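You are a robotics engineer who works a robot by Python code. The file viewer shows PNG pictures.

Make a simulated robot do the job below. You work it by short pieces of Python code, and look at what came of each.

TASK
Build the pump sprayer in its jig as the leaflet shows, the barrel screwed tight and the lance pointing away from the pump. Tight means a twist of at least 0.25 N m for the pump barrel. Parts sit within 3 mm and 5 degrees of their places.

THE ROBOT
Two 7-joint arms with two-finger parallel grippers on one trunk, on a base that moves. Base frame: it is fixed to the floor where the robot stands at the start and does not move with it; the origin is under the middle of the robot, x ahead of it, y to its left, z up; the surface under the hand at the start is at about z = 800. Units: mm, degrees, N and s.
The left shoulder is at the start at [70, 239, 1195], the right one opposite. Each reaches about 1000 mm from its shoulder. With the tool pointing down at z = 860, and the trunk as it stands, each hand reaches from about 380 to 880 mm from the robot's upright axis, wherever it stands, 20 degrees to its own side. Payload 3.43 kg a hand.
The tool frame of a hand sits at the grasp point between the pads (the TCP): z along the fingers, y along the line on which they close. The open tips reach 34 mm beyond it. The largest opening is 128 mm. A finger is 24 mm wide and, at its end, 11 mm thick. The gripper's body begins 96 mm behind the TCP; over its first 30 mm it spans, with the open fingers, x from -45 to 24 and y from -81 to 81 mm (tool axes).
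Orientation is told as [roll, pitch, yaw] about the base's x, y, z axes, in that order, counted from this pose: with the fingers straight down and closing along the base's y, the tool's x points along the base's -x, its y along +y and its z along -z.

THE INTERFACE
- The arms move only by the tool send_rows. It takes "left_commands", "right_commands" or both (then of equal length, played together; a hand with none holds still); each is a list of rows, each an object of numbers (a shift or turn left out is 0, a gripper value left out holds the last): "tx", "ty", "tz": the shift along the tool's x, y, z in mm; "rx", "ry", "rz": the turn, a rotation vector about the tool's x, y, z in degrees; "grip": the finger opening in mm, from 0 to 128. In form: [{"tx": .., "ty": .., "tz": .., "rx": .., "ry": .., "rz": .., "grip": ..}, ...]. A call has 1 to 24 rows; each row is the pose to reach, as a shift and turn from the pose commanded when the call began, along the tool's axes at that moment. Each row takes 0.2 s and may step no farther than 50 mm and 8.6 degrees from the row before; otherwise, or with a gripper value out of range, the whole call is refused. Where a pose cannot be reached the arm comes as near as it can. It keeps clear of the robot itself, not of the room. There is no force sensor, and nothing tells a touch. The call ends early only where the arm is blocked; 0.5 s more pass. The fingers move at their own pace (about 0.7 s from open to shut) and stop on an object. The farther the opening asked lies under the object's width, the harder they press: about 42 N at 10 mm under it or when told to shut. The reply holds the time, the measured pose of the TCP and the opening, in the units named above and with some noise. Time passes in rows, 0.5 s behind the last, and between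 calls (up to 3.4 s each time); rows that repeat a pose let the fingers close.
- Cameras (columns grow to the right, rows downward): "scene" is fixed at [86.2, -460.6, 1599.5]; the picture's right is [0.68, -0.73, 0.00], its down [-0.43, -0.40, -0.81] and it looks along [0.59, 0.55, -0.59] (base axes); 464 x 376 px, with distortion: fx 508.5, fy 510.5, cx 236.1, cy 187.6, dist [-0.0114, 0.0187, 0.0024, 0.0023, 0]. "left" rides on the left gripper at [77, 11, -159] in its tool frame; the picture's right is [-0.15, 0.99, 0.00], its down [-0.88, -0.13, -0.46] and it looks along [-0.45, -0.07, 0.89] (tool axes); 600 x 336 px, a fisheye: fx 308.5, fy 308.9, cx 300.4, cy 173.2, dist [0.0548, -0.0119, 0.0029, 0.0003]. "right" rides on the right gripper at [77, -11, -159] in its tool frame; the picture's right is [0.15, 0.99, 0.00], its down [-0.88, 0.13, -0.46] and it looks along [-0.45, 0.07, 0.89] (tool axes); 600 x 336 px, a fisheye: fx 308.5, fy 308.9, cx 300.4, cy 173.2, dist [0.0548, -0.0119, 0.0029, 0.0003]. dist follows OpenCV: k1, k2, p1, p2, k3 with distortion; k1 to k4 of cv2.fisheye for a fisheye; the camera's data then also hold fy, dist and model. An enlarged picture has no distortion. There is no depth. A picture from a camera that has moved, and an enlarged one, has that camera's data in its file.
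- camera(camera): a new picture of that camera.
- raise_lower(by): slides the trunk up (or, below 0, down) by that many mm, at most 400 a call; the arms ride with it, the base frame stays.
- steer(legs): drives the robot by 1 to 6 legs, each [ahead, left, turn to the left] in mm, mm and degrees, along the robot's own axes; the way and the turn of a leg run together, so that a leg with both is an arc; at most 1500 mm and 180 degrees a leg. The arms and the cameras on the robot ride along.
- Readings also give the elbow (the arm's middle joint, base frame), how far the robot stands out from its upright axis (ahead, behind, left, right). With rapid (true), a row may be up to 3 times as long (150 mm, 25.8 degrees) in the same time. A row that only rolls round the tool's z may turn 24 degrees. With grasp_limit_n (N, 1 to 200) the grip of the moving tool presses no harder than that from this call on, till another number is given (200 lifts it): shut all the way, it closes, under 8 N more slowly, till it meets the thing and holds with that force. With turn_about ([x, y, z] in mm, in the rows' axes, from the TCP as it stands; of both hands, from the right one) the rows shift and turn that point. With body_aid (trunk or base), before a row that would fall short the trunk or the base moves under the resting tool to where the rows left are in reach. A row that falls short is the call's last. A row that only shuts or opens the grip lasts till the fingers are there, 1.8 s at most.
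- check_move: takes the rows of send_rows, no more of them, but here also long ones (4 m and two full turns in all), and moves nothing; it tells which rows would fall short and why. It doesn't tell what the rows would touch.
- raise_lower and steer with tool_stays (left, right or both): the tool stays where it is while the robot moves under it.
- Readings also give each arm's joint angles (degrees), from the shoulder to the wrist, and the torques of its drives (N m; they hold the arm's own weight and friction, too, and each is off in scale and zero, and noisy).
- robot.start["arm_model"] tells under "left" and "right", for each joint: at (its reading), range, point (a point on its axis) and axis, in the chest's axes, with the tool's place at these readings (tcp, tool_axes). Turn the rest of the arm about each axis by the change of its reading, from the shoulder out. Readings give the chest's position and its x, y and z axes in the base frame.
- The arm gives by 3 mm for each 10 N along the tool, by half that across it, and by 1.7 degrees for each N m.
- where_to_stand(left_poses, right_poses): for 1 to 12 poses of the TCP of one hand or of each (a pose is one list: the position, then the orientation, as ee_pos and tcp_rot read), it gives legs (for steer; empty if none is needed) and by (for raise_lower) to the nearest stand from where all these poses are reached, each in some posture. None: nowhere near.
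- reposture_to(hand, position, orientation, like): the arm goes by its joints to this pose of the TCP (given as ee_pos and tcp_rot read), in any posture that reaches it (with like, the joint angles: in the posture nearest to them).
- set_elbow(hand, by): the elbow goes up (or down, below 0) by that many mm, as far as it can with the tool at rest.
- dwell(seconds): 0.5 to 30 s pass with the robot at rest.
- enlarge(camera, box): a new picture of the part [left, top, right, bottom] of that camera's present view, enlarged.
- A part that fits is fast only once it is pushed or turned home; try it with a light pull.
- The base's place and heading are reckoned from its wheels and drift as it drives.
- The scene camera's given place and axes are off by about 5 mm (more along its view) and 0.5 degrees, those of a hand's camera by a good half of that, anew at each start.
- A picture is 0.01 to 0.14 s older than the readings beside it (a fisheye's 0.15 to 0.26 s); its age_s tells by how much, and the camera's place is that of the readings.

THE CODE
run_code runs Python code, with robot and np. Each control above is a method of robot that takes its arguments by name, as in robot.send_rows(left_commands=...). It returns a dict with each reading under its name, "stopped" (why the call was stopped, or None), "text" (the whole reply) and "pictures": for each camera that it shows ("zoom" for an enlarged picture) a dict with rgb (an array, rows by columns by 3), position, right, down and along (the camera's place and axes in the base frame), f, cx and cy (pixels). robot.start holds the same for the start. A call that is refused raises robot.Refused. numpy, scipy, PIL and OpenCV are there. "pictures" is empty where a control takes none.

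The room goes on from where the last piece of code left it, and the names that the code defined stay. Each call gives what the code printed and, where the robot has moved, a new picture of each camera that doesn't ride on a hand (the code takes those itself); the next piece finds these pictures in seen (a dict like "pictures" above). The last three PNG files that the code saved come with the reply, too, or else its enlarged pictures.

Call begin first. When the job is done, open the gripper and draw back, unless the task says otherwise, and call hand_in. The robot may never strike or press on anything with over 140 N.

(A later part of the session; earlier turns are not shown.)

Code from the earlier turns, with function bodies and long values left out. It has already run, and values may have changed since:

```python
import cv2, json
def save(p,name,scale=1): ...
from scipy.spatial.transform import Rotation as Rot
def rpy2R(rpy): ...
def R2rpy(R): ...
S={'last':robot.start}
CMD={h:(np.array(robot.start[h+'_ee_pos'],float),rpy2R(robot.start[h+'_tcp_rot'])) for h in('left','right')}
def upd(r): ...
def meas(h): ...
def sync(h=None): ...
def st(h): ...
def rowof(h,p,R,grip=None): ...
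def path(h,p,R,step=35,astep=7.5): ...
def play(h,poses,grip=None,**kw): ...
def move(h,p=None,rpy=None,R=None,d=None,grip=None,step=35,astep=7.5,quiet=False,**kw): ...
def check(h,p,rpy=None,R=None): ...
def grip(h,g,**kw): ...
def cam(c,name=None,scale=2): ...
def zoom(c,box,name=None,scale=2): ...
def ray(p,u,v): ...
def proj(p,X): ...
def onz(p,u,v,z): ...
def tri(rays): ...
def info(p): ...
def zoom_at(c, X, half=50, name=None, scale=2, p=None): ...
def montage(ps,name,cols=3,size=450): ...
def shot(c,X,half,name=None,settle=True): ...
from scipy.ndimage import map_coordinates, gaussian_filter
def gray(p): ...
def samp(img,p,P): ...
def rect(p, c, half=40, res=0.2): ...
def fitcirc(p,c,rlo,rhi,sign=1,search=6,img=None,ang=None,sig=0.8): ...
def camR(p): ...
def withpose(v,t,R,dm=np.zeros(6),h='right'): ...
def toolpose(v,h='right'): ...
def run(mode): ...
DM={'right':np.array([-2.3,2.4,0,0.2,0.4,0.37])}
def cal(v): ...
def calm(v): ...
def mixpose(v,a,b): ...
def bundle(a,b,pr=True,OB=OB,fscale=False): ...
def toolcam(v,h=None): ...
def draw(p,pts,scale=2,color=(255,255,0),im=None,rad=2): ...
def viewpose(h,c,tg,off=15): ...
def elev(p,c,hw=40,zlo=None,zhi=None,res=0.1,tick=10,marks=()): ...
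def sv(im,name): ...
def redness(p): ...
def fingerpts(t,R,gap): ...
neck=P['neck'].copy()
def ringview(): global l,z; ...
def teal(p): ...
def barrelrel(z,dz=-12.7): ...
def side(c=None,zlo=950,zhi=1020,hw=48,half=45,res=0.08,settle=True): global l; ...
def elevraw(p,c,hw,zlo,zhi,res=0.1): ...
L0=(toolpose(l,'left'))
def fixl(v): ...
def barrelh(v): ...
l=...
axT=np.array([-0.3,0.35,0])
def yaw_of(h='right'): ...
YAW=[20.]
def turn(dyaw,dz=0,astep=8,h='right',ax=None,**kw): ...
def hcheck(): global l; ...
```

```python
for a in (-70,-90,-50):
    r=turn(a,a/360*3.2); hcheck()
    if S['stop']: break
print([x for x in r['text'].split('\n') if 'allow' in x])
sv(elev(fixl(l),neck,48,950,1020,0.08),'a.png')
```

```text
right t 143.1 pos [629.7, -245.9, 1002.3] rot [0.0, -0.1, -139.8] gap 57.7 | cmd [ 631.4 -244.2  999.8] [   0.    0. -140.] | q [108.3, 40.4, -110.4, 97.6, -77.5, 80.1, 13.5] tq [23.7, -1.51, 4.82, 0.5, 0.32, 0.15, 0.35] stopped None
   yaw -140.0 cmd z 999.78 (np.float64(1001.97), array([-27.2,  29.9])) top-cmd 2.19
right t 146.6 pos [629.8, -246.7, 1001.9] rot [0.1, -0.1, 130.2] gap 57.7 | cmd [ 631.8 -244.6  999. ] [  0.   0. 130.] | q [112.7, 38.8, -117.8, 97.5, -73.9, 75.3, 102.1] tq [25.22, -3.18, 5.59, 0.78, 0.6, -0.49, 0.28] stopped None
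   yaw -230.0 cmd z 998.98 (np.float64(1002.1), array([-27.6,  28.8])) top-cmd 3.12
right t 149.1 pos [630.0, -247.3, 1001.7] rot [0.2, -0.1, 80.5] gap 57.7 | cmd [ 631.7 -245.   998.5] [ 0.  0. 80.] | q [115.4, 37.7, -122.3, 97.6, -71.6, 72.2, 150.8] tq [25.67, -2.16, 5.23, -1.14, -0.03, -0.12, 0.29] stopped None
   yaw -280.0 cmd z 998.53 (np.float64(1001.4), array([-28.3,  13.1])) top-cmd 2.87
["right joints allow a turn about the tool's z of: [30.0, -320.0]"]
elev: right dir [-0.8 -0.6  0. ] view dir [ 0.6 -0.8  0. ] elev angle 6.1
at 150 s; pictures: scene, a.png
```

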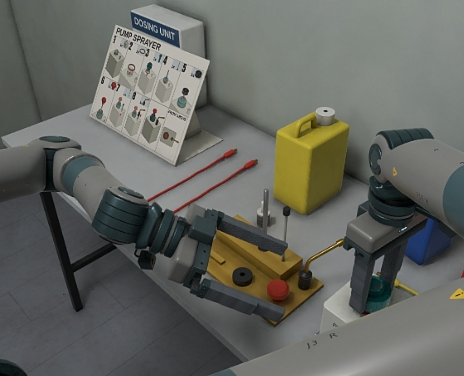

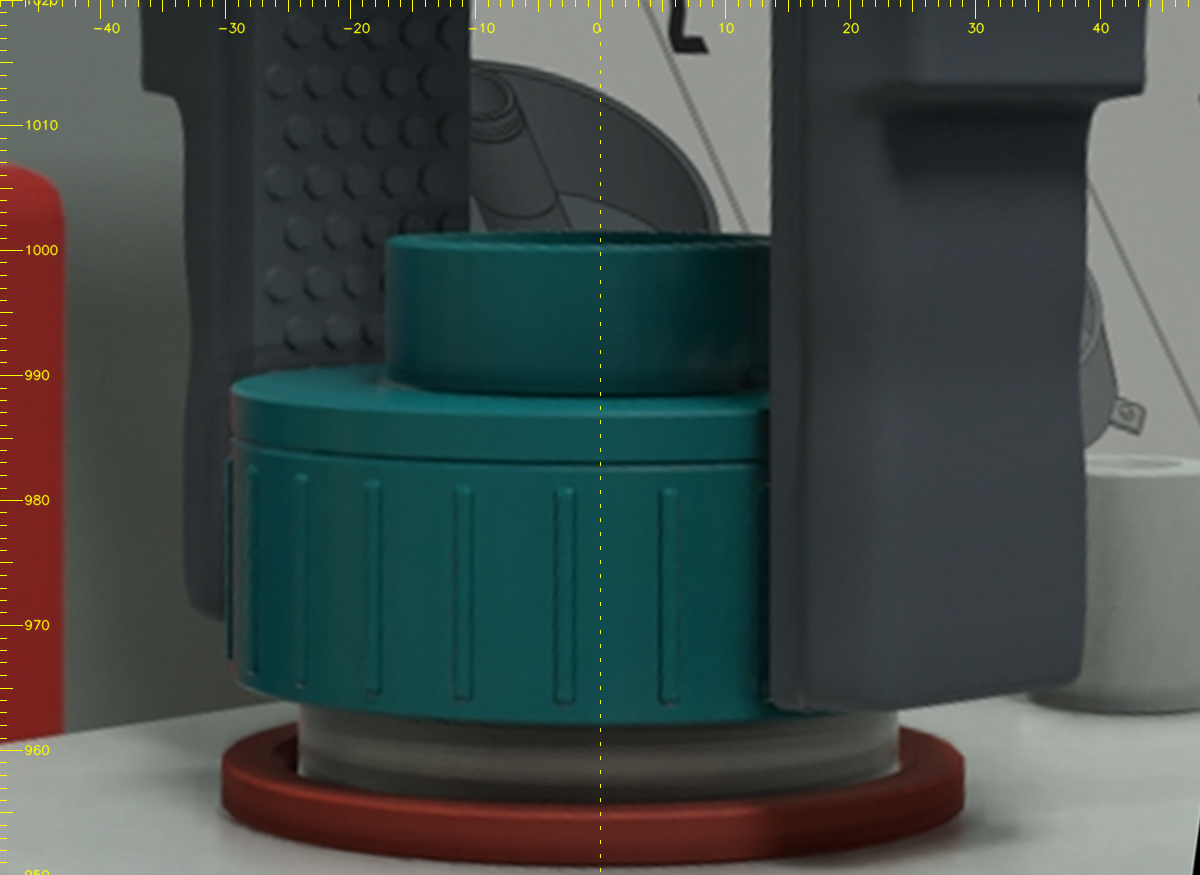

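```python
def spin(dyaw,astep=20,h='right'):
    n=int(np.ceil(abs(dyaw)/astep)); 
    for i0 in range(0,n,8):
        k=min(8,n-i0); rows=[{'rz':float(-dyaw/n*(j+1))} for j in range(k)]
        r=upd(robot.send_rows(**{h+'_commands':rows}))
        if r['stopped']: print('STOPPED',r['text']); sync(h); S['stop']=True; return r
        CMD[h]=(CMD[h][0],CMD[h][1]@Rot.from_euler('z',-dyaw/n*k,degrees=True).as_matrix())
    YAW[0]+=dyaw; st(h); return r
move('right',d=[0,0,1.7],quiet=True)
grip('right',78)
spin(300)
z=shot('right',CMD['right'][0]-[0,0,15],80,'b.png'); barrelrel(z)
hcheck(); sv(elev(fixl(l),neck,48,950,1020,0.08),'a.png')
```

```text
right t 150.8 pos [629.9, -247.1, 1001.5] rot [0.0, 0.1, 80.0] gap 77.5 | cmd [ 631.7 -245.  1000.2] [ 0.  0. 80.] | q [115.6, 37.7, -122.5, 98.0, -71.8, 72.1, 151.7] tq [26.92, -1.27, 6.54, -2.14, 0.22, 0.5, 0.32] stopped None
right t 155.1 pos [628.0, -249.5, 1001.0] rot [0.2, 0.1, 19.9] gap 77.5 | cmd [ 631.7 -245.  1000.2] [ 0.  0. 20.] | q [102.6, 41.9, -101.8, 97.7, -81.2, 85.3, -145.4] tq [28.2, -0.77, 7.04, 0.54, 0.38, 0.28, 0.14] stopped None
tool [ 630.2 -248.5 1000.9] collar [ -0.18   2.   -12.7 ] 28.5 bore [-0.29  1.95 -2.7 ] 13.29 bore(tool) [-0.39  1.93  2.71] [ 0.22  0.06 19.79]
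   yaw 20.0 cmd z 1000.23 (np.float64(1001.7), array([ 0.3, 29.3])) top-cmd 1.47
elev: right dir [-0.8 -0.6  0. ] view dir [ 0.6 -0.8  0. ] elev angle 6.1
at 156 s; pictures: scene, b.png, a.png
```

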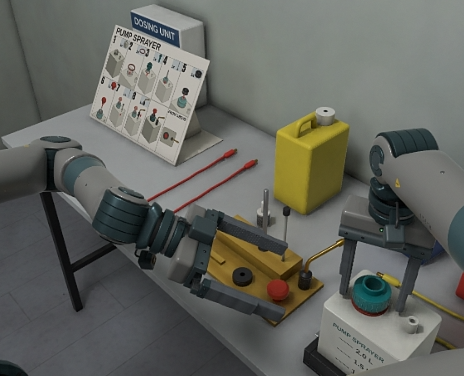

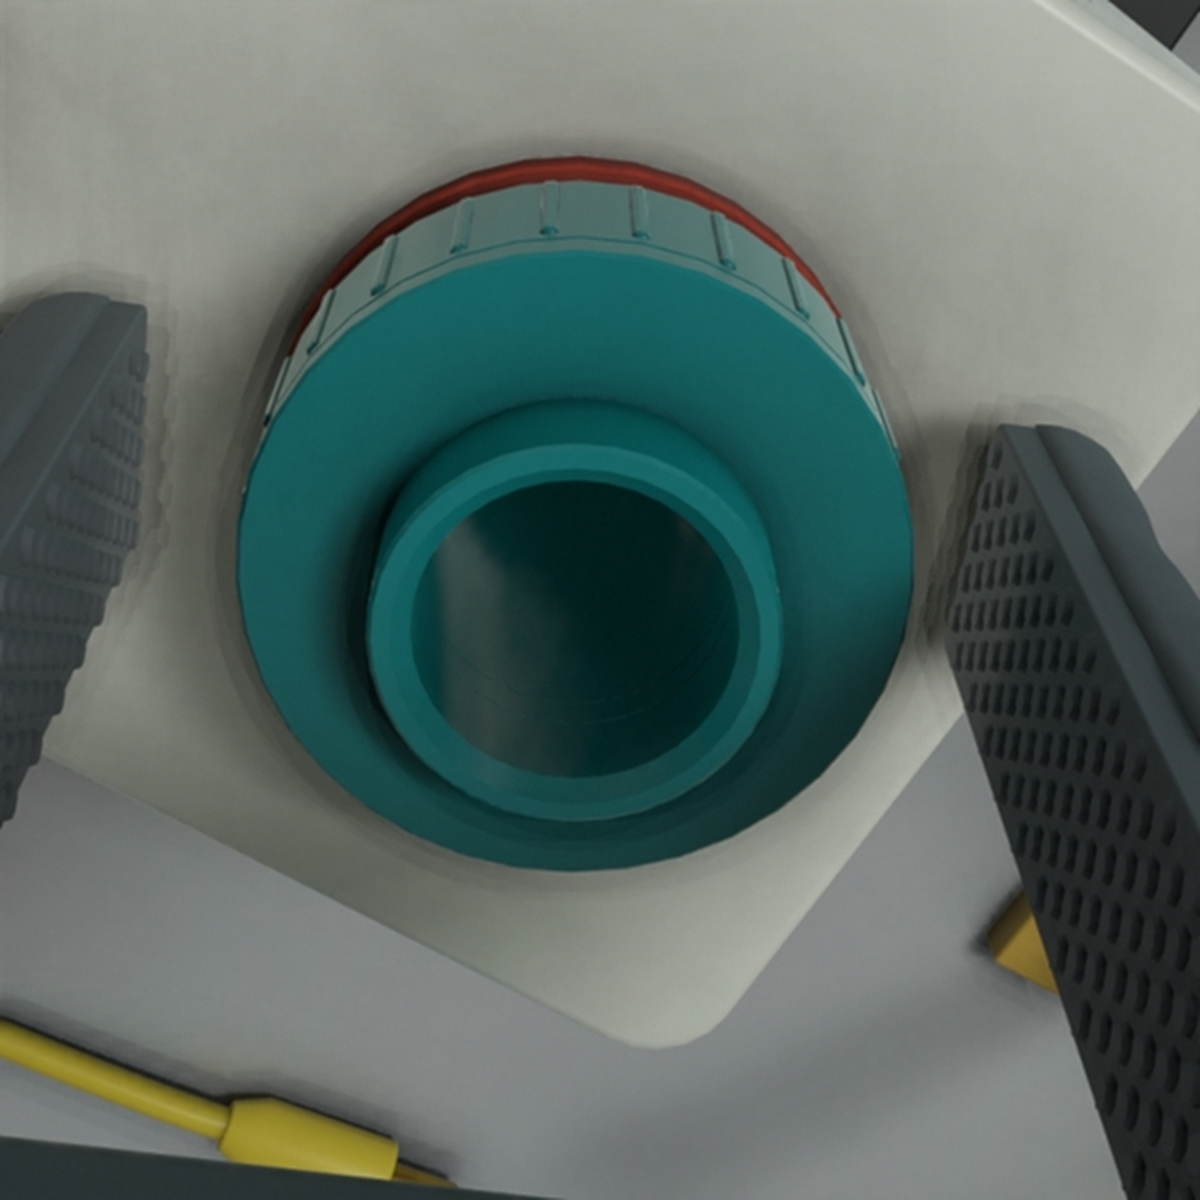

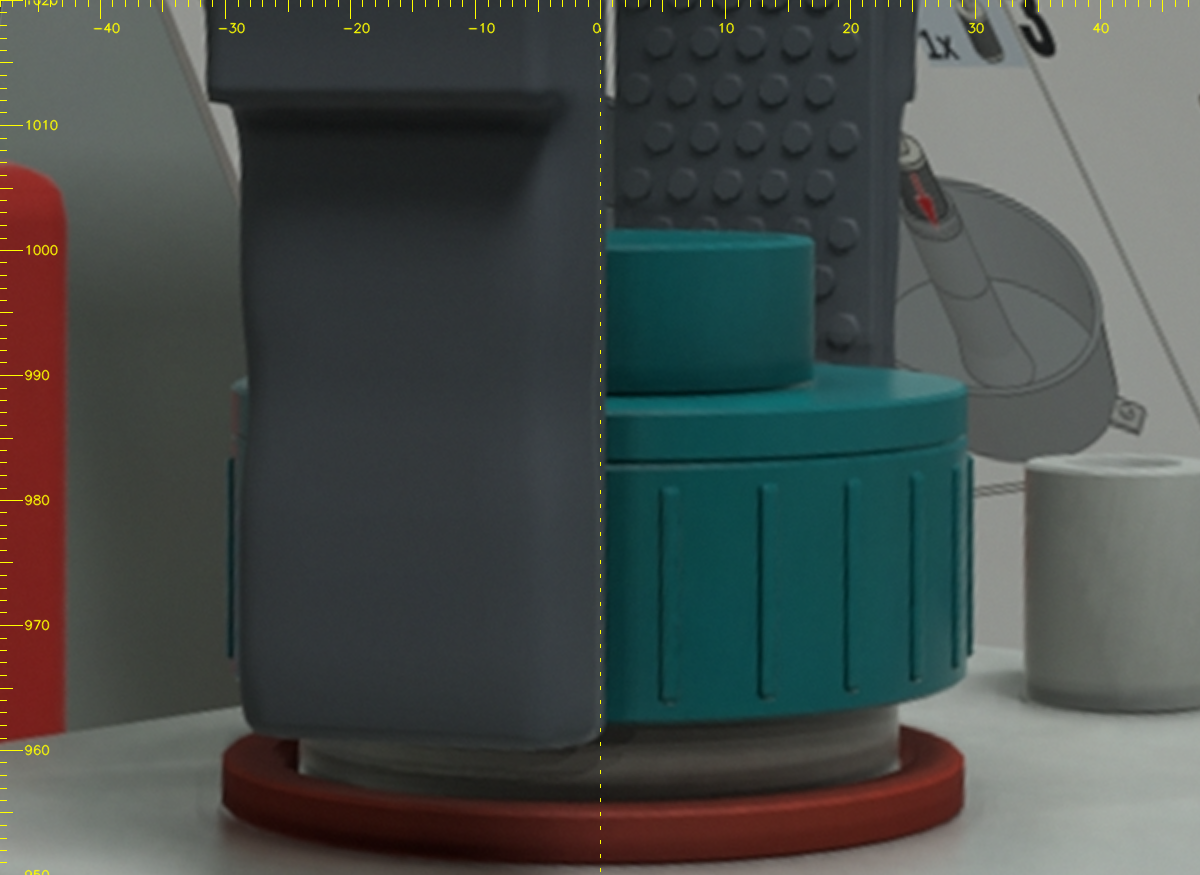

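```python
move('right',d=[-0.3,0.8,2.0],quiet=True)
grip('right',30,grasp_limit_n=25)
move('right',d=[0,0,-0.8],quiet=True)
hcheck()
for a in (-100,-100,-100):
    r=turn(a,a/360*3.3); hcheck()
    if S['stop']: break
sv(elev(fixl(l),neck,48,950,1020,0.08),'a.png')
```

```text
right t 157.9 pos [629.9, -245.8, 1004.1] rot [0.0, -0.1, 19.8] gap 57.7 | cmd [ 631.4 -244.2 1002.2] [ 0.  0. 20.] | q [102.8, 41.7, -101.8, 97.8, -81.2, 85.5, -145.1] tq [27.91, 0.74, 7.16, -0.22, 0.15, 0.43, 0.34] stopped None
   yaw 20.0 cmd z 1001.43 (np.float64(1001.8), array([-28.1,  29.1])) top-cmd 0.37
right t 162.1 pos [628.6, -245.6, 1003.0] rot [0.0, -0.2, -80.0] gap 57.6 | cmd [ 631.1 -243.5 1000.5] [  0.   0. -80.] | q [106.1, 41.0, -107.0, 98.0, -79.2, 82.3, -45.5] tq [27.35, -2.59, 6.73, 1.33, 0.84, 0.01, 0.3] stopped None
   yaw -80.0 cmd z 1000.52 (np.float64(1001.3), array([-29.5,  20.8])) top-cmd 0.78
right t 165.8 pos [629.0, -245.3, 999.7] rot [0.1, 0.1, -180.1] gap 57.6 | cmd [ 631.8 -243.4  999.6] [  0.   0. 180.] | q [110.3, 39.8, -113.6, 97.8, -76.1, 78.0, 53.3] tq [25.8, -2.82, 6.77, 0.58, 0.57, -0.11, 0.39] stopped None
   yaw -180.0 cmd z 999.6 (np.float64(1000.1), array([-10. ,  29.1])) top-cmd 0.5
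right t 169.6 pos [630.7, -245.7, 1000.3] rot [0.1, 0.1, 79.9] gap 57.6 | cmd [ 631.8 -244.1  998.7] [ 0.  0. 80.] | q [115.8, 37.4, -122.8, 97.6, -71.3, 72.0, 151.4] tq [27.95, -3.77, 6.65, -1.36, 0.29, -0.06, 0.34] stopped None
   yaw -280.0 cmd z 998.68 (np.float64(999.2), array([-29.1,  11.6])) top-cmd 0.52
elev: right dir [-0.8 -0.6  0. ] view dir [ 0.6 -0.8  0. ] elev angle 6.1
at 170 s; pictures: scene, a.png
```

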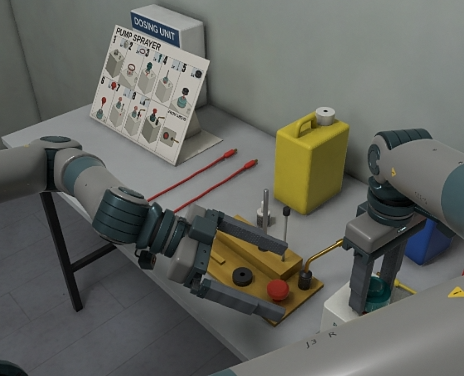

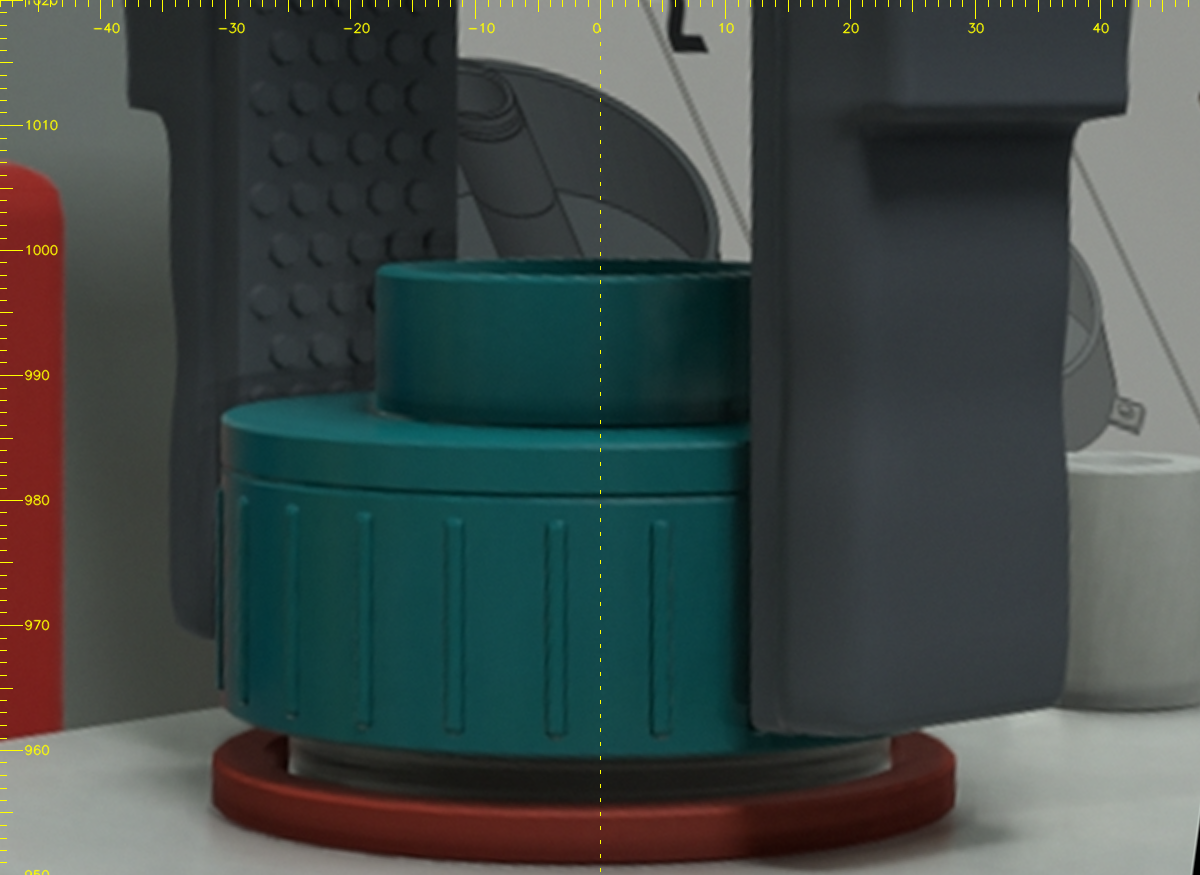

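```python
def tq(n=6,h='right'):
    a=[];y=[]
    for i in range(n):
        r=upd(robot.dwell(seconds=0.5)); a.append(r[h+'_joint torques']); y.append(r[h+'_tcp_rot'][2])
    a=np.array(a); lag=(np.mean(y)-R2rpy(CMD[h][1])[2]+180)%360-180
    print('   tq',np.round(a.mean(0),2),'sd7',a[:,6].std().round(2),'yaw lag',round(lag,2)); return a.mean(0),lag
def regrip(lim):
    move('right',d=[0,0,0.6],quiet=True)
    grip('right',78)
    spin(20-YAW[0])
    z=shot('right',CMD['right'][0]-[0,0,15],80); barrelrel(z,-14)
    tq(4)
    grip('right',30,grasp_limit_n=lim)
    move('right',d=[0,0,-0.6],quiet=True)
regrip(16)
tq(4)
for a in (-100,-60,-50,-45,-45):
    r=turn(a,a/360*3.0); hcheck(); t_,lag=tq(4)
    if S['stop'] or t_[6]>0.5 or lag>0.7: break
sv(elev(fixl(l),neck,48,950,1020,0.08),'a.png')
```

```text
right t 170.9 pos [629.8, -243.8, 999.9] rot [0.1, 0.2, 79.9] gap 77.7 | cmd [ 631.8 -244.1  999.3] [ 0.  0. 80.] | q [115.8, 37.3, -122.8, 97.7, -71.3, 71.9, 151.5] tq [26.93, -2.15, 6.26, -1.61, 0.33, 0.42, 0.23] stopped None
right t 175.3 pos [628.4, -246.7, 999.7] rot [0.0, 0.1, 20.1] gap 77.7 | cmd [ 631.8 -244.1  999.3] [ 0.  0. 20.] | q [101.8, 41.8, -100.8, 97.7, -81.8, 86.0, -145.5] tq [26.89, 0.54, 6.75, 0.44, 0.29, 0.27, 0.21] stopped None
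tool [ 630.8 -247.8 1000.2] collar [ -0.22   1.03 -14.  ] 28.42 bore [-0.37  0.98 -4.  ] 13.25 bore(tool) [0.   1.04 4.  ] [ 0.05  0.06 20.31]
   tq [27.49 -0.4   6.7   0.2   0.22  0.29  0.3 ] sd7 0.04 yaw lag 0.1
right t 179.6 pos [628.2, -246.5, 1000.1] rot [0.0, 0.1, 20.1] gap 58.4 | cmd [ 631.8 -244.1  999.3] [ 0.  0. 20.] | q [101.8, 41.8, -100.7, 97.8, -81.9, 86.1, -145.4] tq [26.68, -1.28, 6.42, 0.58, 0.35, 0.39, 0.16] stopped None
   tq [26.14 -0.6   6.4   0.23  0.1   0.04  0.3 ] sd7 0.03 yaw lag 0.1
right t 185.2 pos [630.4, -246.7, 999.5] rot [0.0, 0.1, -79.9] gap 58.0 | cmd [ 631.6 -243.4  997.9] [  0.   0. -80.] | q [105.6, 41.1, -106.5, 97.7, -79.3, 82.4, -46.0] tq [26.3, -0.88, 6.92, 0.07, 0.02, 0.05, 0.3] stopped None
   yaw -80.0 cmd z 997.85 (np.float64(998.4), array([-29.4,  20.2])) top-cmd 0.55
   tq [25.85 -1.25  5.89 -0.02  0.12 -0.08  0.32] sd7 0.07 yaw lag 0.1
right t 190.0 pos [630.7, -246.3, 999.1] rot [0.1, 0.0, -140.1] gap 58.0 | cmd [ 632.  -243.2  997.4] [   0.    0. -140.] | q [108.1, 40.4, -110.5, 97.8, -77.8, 79.8, 14.0] tq [25.42, -2.42, 6.16, 0.73, 0.65, -0.17, 0.32] stopped None
   yaw -140.0 cmd z 997.35 (np.float64(997.5), array([-28.8,  28.6])) top-cmd 0.15
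   tq [25.48 -1.94  6.3   0.52  0.57 -0.06  0.29] sd7 0.03 yaw lag -0.2
right t 194.5 pos [631.3, -244.8, 998.9] rot [0.2, 0.2, 169.9] gap 58.0 | cmd [ 632.3 -243.4  996.9] [  0.   0. 170.] | q [109.7, 39.7, -113.5, 97.6, -76.5, 78.0, 63.6] tq [25.93, -2.32, 6.25, -1.03, 0.13, -0.41, 0.32] stopped None
   yaw -190.0 cmd z 996.93 (np.float64(997.7), array([-16.9,  28. ])) top-cmd 0.77
   tq [25.33 -2.18  6.58  0.09  0.52 -0.1   0.26] sd7 0.02 yaw lag -0.3
right t 198.8 pos [631.0, -245.3, 998.4] rot [0.0, 0.1, 125.0] gap 58.0 | cmd [ 632.4 -243.7  996.6] [  0.   0. 125.] | q [112.2, 38.9, -117.3, 97.7, -74.5, 75.5, 107.6] tq [25.57, -3.71, 6.5, 0.05, 0.71, -0.1, 0.36] stopped None
   yaw -235.0 cmd z 996.56 (np.float64(997.3), array([-29. ,  27.1])) top-cmd 0.74
   tq [24.98 -2.84  6.24 -0.27  0.61 -0.14  0.28] sd7 0.03 yaw lag -0.1
right t 203.1 pos [630.6, -247.2, 998.0] rot [0.0, 0.1, 80.0] gap 58.0 | cmd [ 632.3 -244.   996.2] [ 0.  0. 80.] | q [114.3, 38.0, -121.0, 97.7, -72.8, 72.8, 151.9] tq [24.93, -3.06, 6.31, -0.03, 0.58, -0.09, 0.23] stopped None
   yaw -280.0 cmd z 996.18 (np.float64(996.6), array([-28.7,  12. ])) top-cmd 0.42
   tq [26.7  -2.5   6.31 -0.47  0.66  0.16  0.23] sd7 0.04 yaw lag -0.02
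elev: right dir [-0.8 -0.6  0. ] view dir [ 0.6 -0.8  0. ] elev angle 6.1
at 206 s; pictures: scene, a.png
```

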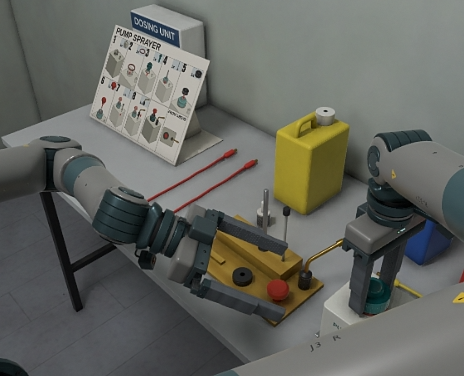

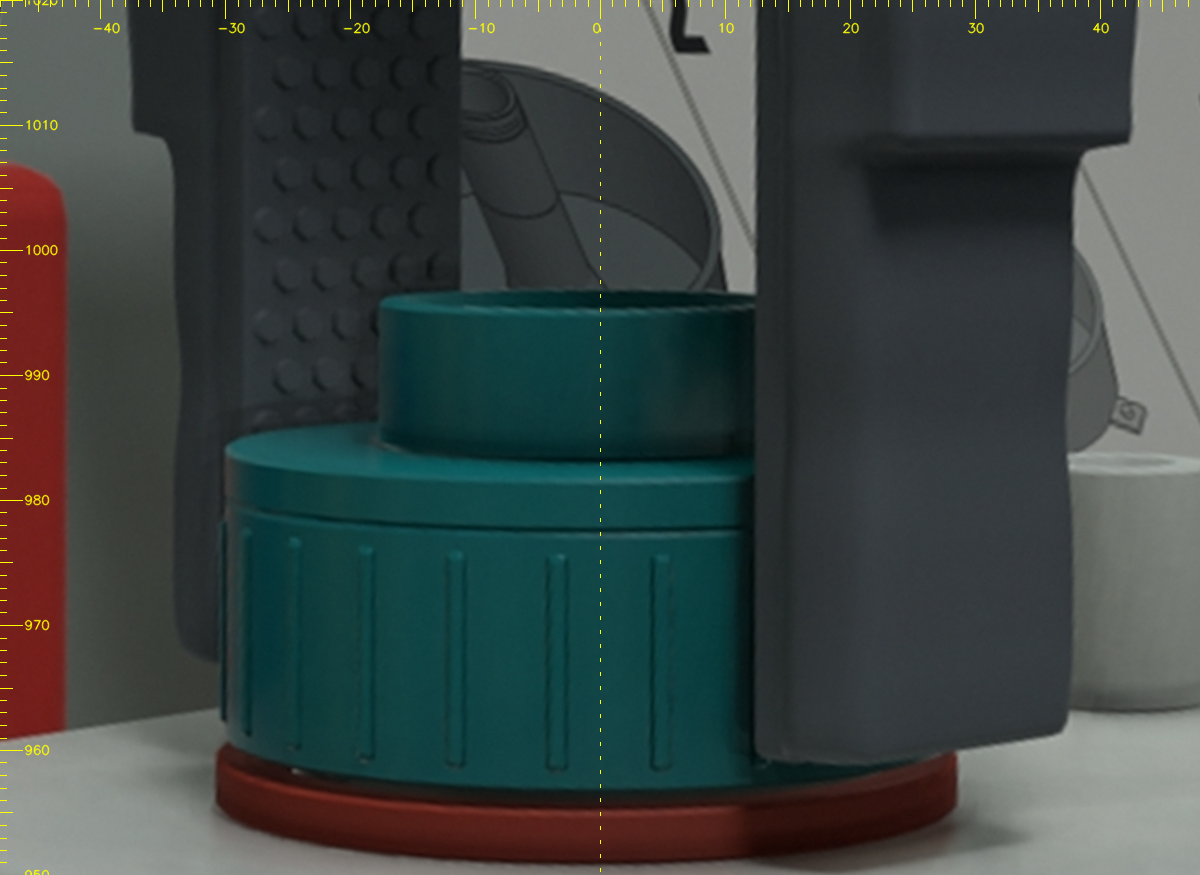

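```python
regrip(16)
zr=shot('right',CMD['right'][0]-[0,0,15],80,'b.png')
for a in [-40,-30,-20,-20]+[-10]*18:
    r=turn(a,a/360*3.0,astep=5); t_,lag=tq(3)
    if S['stop'] or t_[6]>0.45 or lag>0.6: break
hcheck()
sv(elev(fixl(l),neck,48,950,1020,0.08),'a.png')
zr2=shot('right',CMD['right'][0]-[0,0,15],80,'c.png')
```

```text
right t 206.5 pos [630.7, -245.0, 997.1] rot [0.1, 0.1, 80.0] gap 78.1 | cmd [ 632.3 -244.   996.8] [ 0.  0. 80.] | q [114.2, 37.9, -121.0, 97.6, -72.7, 72.8, 151.8] tq [27.95, -1.77, 6.42, -0.36, 0.27, 0.37, 0.3] stopped None
right t 210.9 pos [631.5, -246.4, 996.7] rot [0.0, -0.1, 19.9] gap 78.1 | cmd [ 632.3 -244.   996.8] [ 0.  0. 20.] | q [100.9, 41.9, -100.3, 97.8, -82.6, 85.8, -145.0] tq [28.56, -0.78, 6.6, 0.75, 0.29, 0.24, 0.23] stopped None
tool [ 630.8 -247.6  996.4] collar [ -0.3    0.54 -14.  ] 28.56 bore [-0.38  0.46 -4.  ] 13.31 bore(tool) [0.21 0.56 4.  ] [ 0.02 -0.05 19.97]
   tq [27.8  -0.29  7.1   0.25  0.21  0.35  0.23] sd7 0.03 yaw lag 0.0
right t 214.8 pos [630.0, -246.3, 997.8] rot [0.2, 0.0, 20.0] gap 58.2 | cmd [ 632.3 -244.   996.8] [ 0.  0. 20.] | q [101.9, 41.8, -101.7, 97.7, -81.8, 85.1, -145.3] tq [26.55, 0.45, 6.66, 0.93, 0.43, 0.54, 0.24] stopped None
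right t 217.8 pos [629.9, -246.0, 997.6] rot [0.0, 0.0, -20.0] gap 57.9 | cmd [ 632.  -243.8  995.9] [  0.   0. -20.] | q [103.1, 41.5, -103.4, 97.8, -81.1, 84.0, -105.3] tq [27.56, -1.56, 7.06, 0.86, 0.66, 0.08, 0.42] stopped None
   tq [26.79 -1.01  6.92  1.46  0.69  0.17  0.3 ] sd7 0.05 yaw lag 0.0
right t 221.0 pos [629.6, -245.9, 997.4] rot [-0.1, -0.2, -49.9] gap 57.9 | cmd [ 632.  -243.6  995.6] [  0.   0. -50.] | q [103.4, 41.4, -104.0, 97.9, -81.0, 83.7, -75.3] tq [27.37, -1.98, 7.18, 0.49, 0.55, 0.01, 0.35] stopped None
   tq [27.4  -1.65  6.77  0.72  0.61 -0.01  0.25] sd7 0.03 yaw lag 0.1
right t 223.8 pos [630.0, -244.9, 997.6] rot [0.0, -0.4, -70.0] gap 57.9 | cmd [ 632.  -243.4  995.4] [  0.   0. -70.] | q [104.7, 41.0, -105.8, 98.0, -80.4, 82.8, -55.3] tq [26.82, -0.82, 6.92, 1.09, 0.64, -0.01, 0.3] stopped None
   tq [26.84 -1.18  6.94  0.69  0.63  0.01  0.25] sd7 0.05 yaw lag 0.0
right t 226.6 pos [629.7, -245.4, 997.3] rot [0.2, -0.2, -89.8] gap 57.9 | cmd [ 632.1 -243.3  995.3] [  0.   0. -90.] | q [105.5, 41.0, -107.2, 98.1, -79.7, 81.7, -35.5] tq [27.3, -1.81, 5.93, 1.47, 0.71, -0.12, 0.38] stopped None
   tq [26.52 -1.78  6.62  0.9   0.62 -0.    0.26] sd7 0.05 yaw lag 0.2
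right t 229.0 pos [629.4, -245.7, 996.8] rot [0.0, -0.1, -99.8] gap 57.9 | cmd [ 632.1 -243.2  995.2] [   0.    0. -100.] | q [105.7, 41.0, -107.4, 97.9, -79.5, 81.5, -25.8] tq [27.48, -0.89, 7.57, -0.76, 0.28, -0.13, 0.39] stopped None
   tq [27.47 -1.63  7.06  0.39  0.45 -0.03  0.35] sd7 0.04 yaw lag 0.1
right t 231.4 pos [629.4, -245.2, 996.9] rot [0.2, -0.3, -109.9] gap 57.9 | cmd [ 632.2 -243.2  995.1] [   0.    0. -110.] | q [105.9, 40.8, -107.7, 97.9, -79.5, 81.4, -15.6] tq [26.37, -0.9, 6.46, 1.04, 0.29, -0.31, 0.3] stopped None
   tq [26.41 -1.33  6.29  0.66  0.39 -0.31  0.31] sd7 0.05 yaw lag 0.0
right t 233.8 pos [629.6, -245.0, 995.8] rot [0.3, -0.2, -119.9] gap 57.9 | cmd [ 632.3 -243.2  995. ] [   0.    0. -120.] | q [106.0, 40.7, -108.0, 97.9, -79.4, 81.3, -5.6] tq [26.31, -2.72, 6.62, -0.13, 0.39, -0.58, 0.33] stopped None
   tq [26.16 -2.84  7.02 -0.53  0.35 -0.67  0.32] sd7 0.03 yaw lag 0.0
right t 236.2 pos [629.4, -244.9, 995.7] rot [0.5, -0.1, -130.1] gap 57.9 | cmd [ 632.4 -243.1  994.9] [   0.    0. -130.] | q [107.5, 40.5, -109.9, 98.2, -78.6, 80.0, 4.4] tq [27.65, -1.42, 7.79, -0.13, 0.57, -0.22, 0.38] stopped None
   tq [27.01 -1.5   6.54  0.19  0.48 -0.16  0.31] sd7 0.04 yaw lag -0.2
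right t 238.6 pos [631.4, -244.7, 996.5] rot [0.2, -0.1, -139.9] gap 57.9 | cmd [ 632.4 -243.1  994.9] [   0.    0. -140.] | q [107.6, 40.3, -110.2, 97.7, -78.2, 80.0, 13.9] tq [27.92, -1.56, 7.1, 0.88, 0.54, -0.18, 0.42] stopped None
   tq [27.07 -2.07  6.8  -0.22  0.53 -0.23  0.36] sd7 0.02 yaw lag 0.0
right t 241.0 pos [630.9, -244.9, 996.2] rot [0.2, -0.1, -149.7] gap 57.9 | cmd [ 632.5 -243.1  994.8] [   0.    0. -150.] | q [107.8, 40.3, -110.6, 97.8, -78.0, 79.7, 23.7] tq [27.41, -1.33, 7.89, -1.13, 0.74, -0.27, 0.56] stopped None
   tq [27.69 -2.27  7.    0.2   0.74 -0.38  0.44] sd7 0.09 yaw lag 0.1
right t 243.7 pos [630.9, -244.8, 996.4] rot [0.3, -0.1, -159.4] gap 57.9 | cmd [ 632.6 -243.2  994.7] [   0.    0. -160.] | q [108.0, 40.1, -111.0, 97.7, -77.9, 79.6, 33.4] tq [26.55, -1.76, 6.64, -0.09, 0.43, -1.03, 0.76] stopped None
   tq [26.11 -2.16  6.88 -0.28  0.51 -0.91  0.58] sd7 0.01 yaw lag 0.37
   yaw -160.0 cmd z 994.68 (np.float64(996.1), array([ 1.9, 27.5])) top-cmd 1.42
elev: right dir [-0.8 -0.6  0. ] view dir [ 0.6 -0.8  0. ] elev angle 6.1
at 246 s; pictures: scene, b.png, a.png, c.png
```

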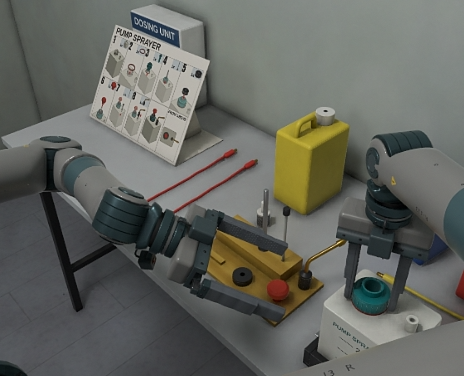

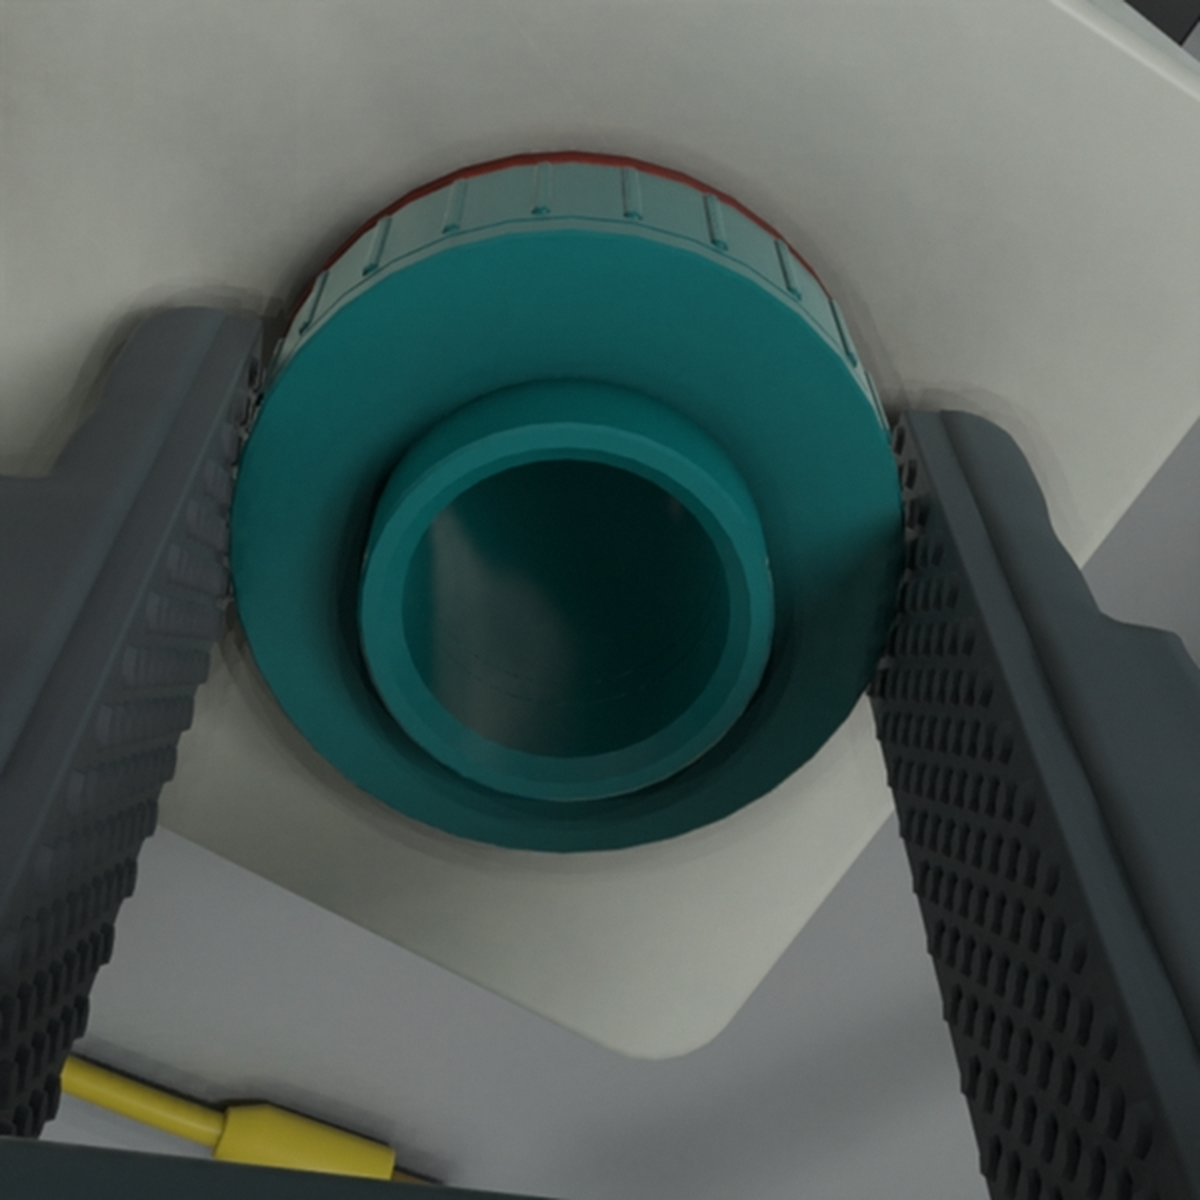

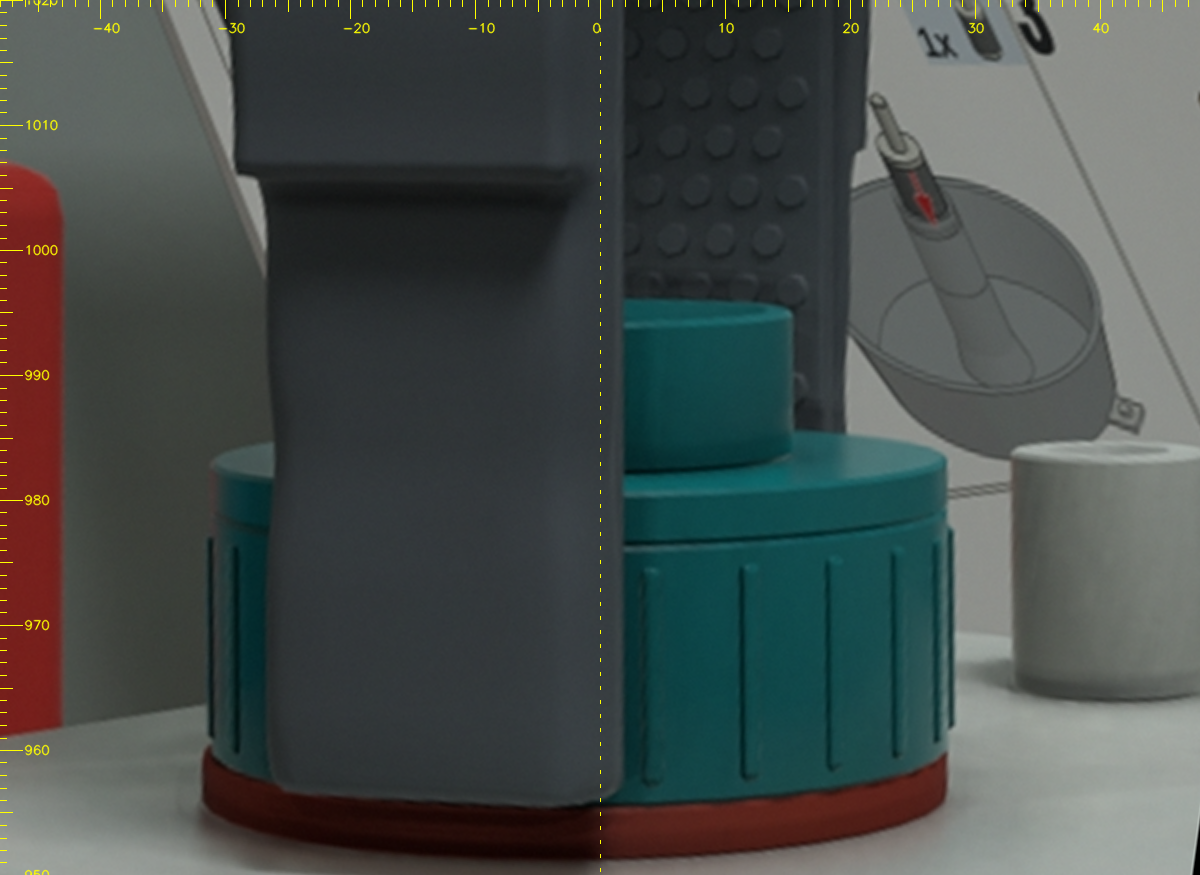

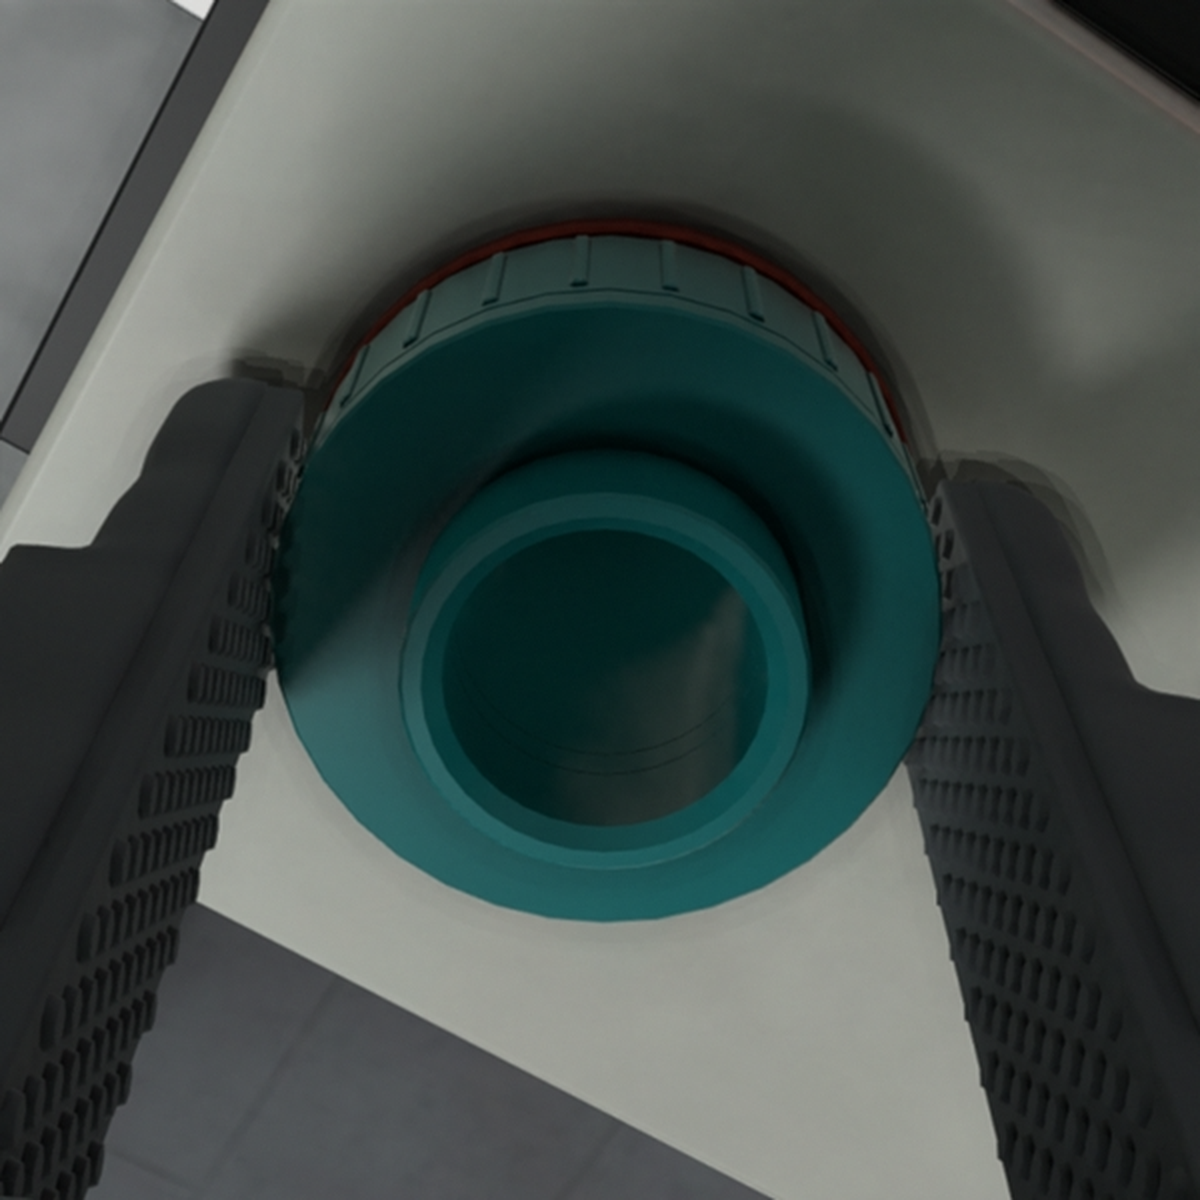

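```python
move('right',d=[-0.9,-0.6,0]); 
for a in [-4,-4]:
    r=turn(a,a/360*3.0,astep=2); t_,lag=tq(3)
    if S['stop'] or t_[6]>0.9: break
hcheck()
sv(elev(fixl(l),neck,48,950,1020,0.08),'a.png')
zr3=shot('right',CMD['right'][0]-[0,0,15],80,'c.png')
```

```text
right t 246.6 pos [629.0, -245.9, 997.2] rot [0.4, 0.0, -159.8] gap 57.9 | cmd [ 631.7 -243.8  994.7] [   0.    0. -160.] | q [108.1, 40.2, -111.0, 98.0, -78.0, 79.4, 34.0] tq [26.79, -2.32, 7.22, -0.32, 0.49, -0.78, 0.5] stopped None
right t 247.4 pos [629.1, -246.0, 997.0] rot [0.3, 0.0, -162.9] gap 58.1 | cmd [ 631.7 -243.8  994.6] [   0.    0. -164.] | q [108.1, 40.1, -111.1, 97.8, -77.8, 79.5, 37.0] tq [26.66, -1.79, 6.31, 0.1, 0.64, -0.58, 0.77] stopped None
   tq [26.36 -2.49  7.19 -0.18  0.47 -0.63  0.64] sd7 0.11 yaw lag 0.6
right t 249.7 pos [630.0, -244.4, 996.5] rot [0.2, 0.3, -167.3] gap 58.1 | cmd [ 631.7 -243.8  994.6] [   0.    0. -168.] | q [108.5, 40.2, -112.0, 98.1, -77.8, 78.3, 41.4] tq [25.27, -0.94, 5.58, 0.68, 1.12, 0.19, 0.81] stopped None
   tq [25.49 -1.36  5.99  0.96  1.14  0.21  0.6 ] sd7 0.07 yaw lag 0.47
   yaw -168.0 cmd z 994.62 (np.float64(996.0), array([-3.1, 29.5])) top-cmd 1.38
elev: right dir [-0.8 -0.6  0. ] view dir [ 0.6 -0.8  0. ] elev angle 6.1
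at 252 s; pictures: scene, a.png, c.png
```

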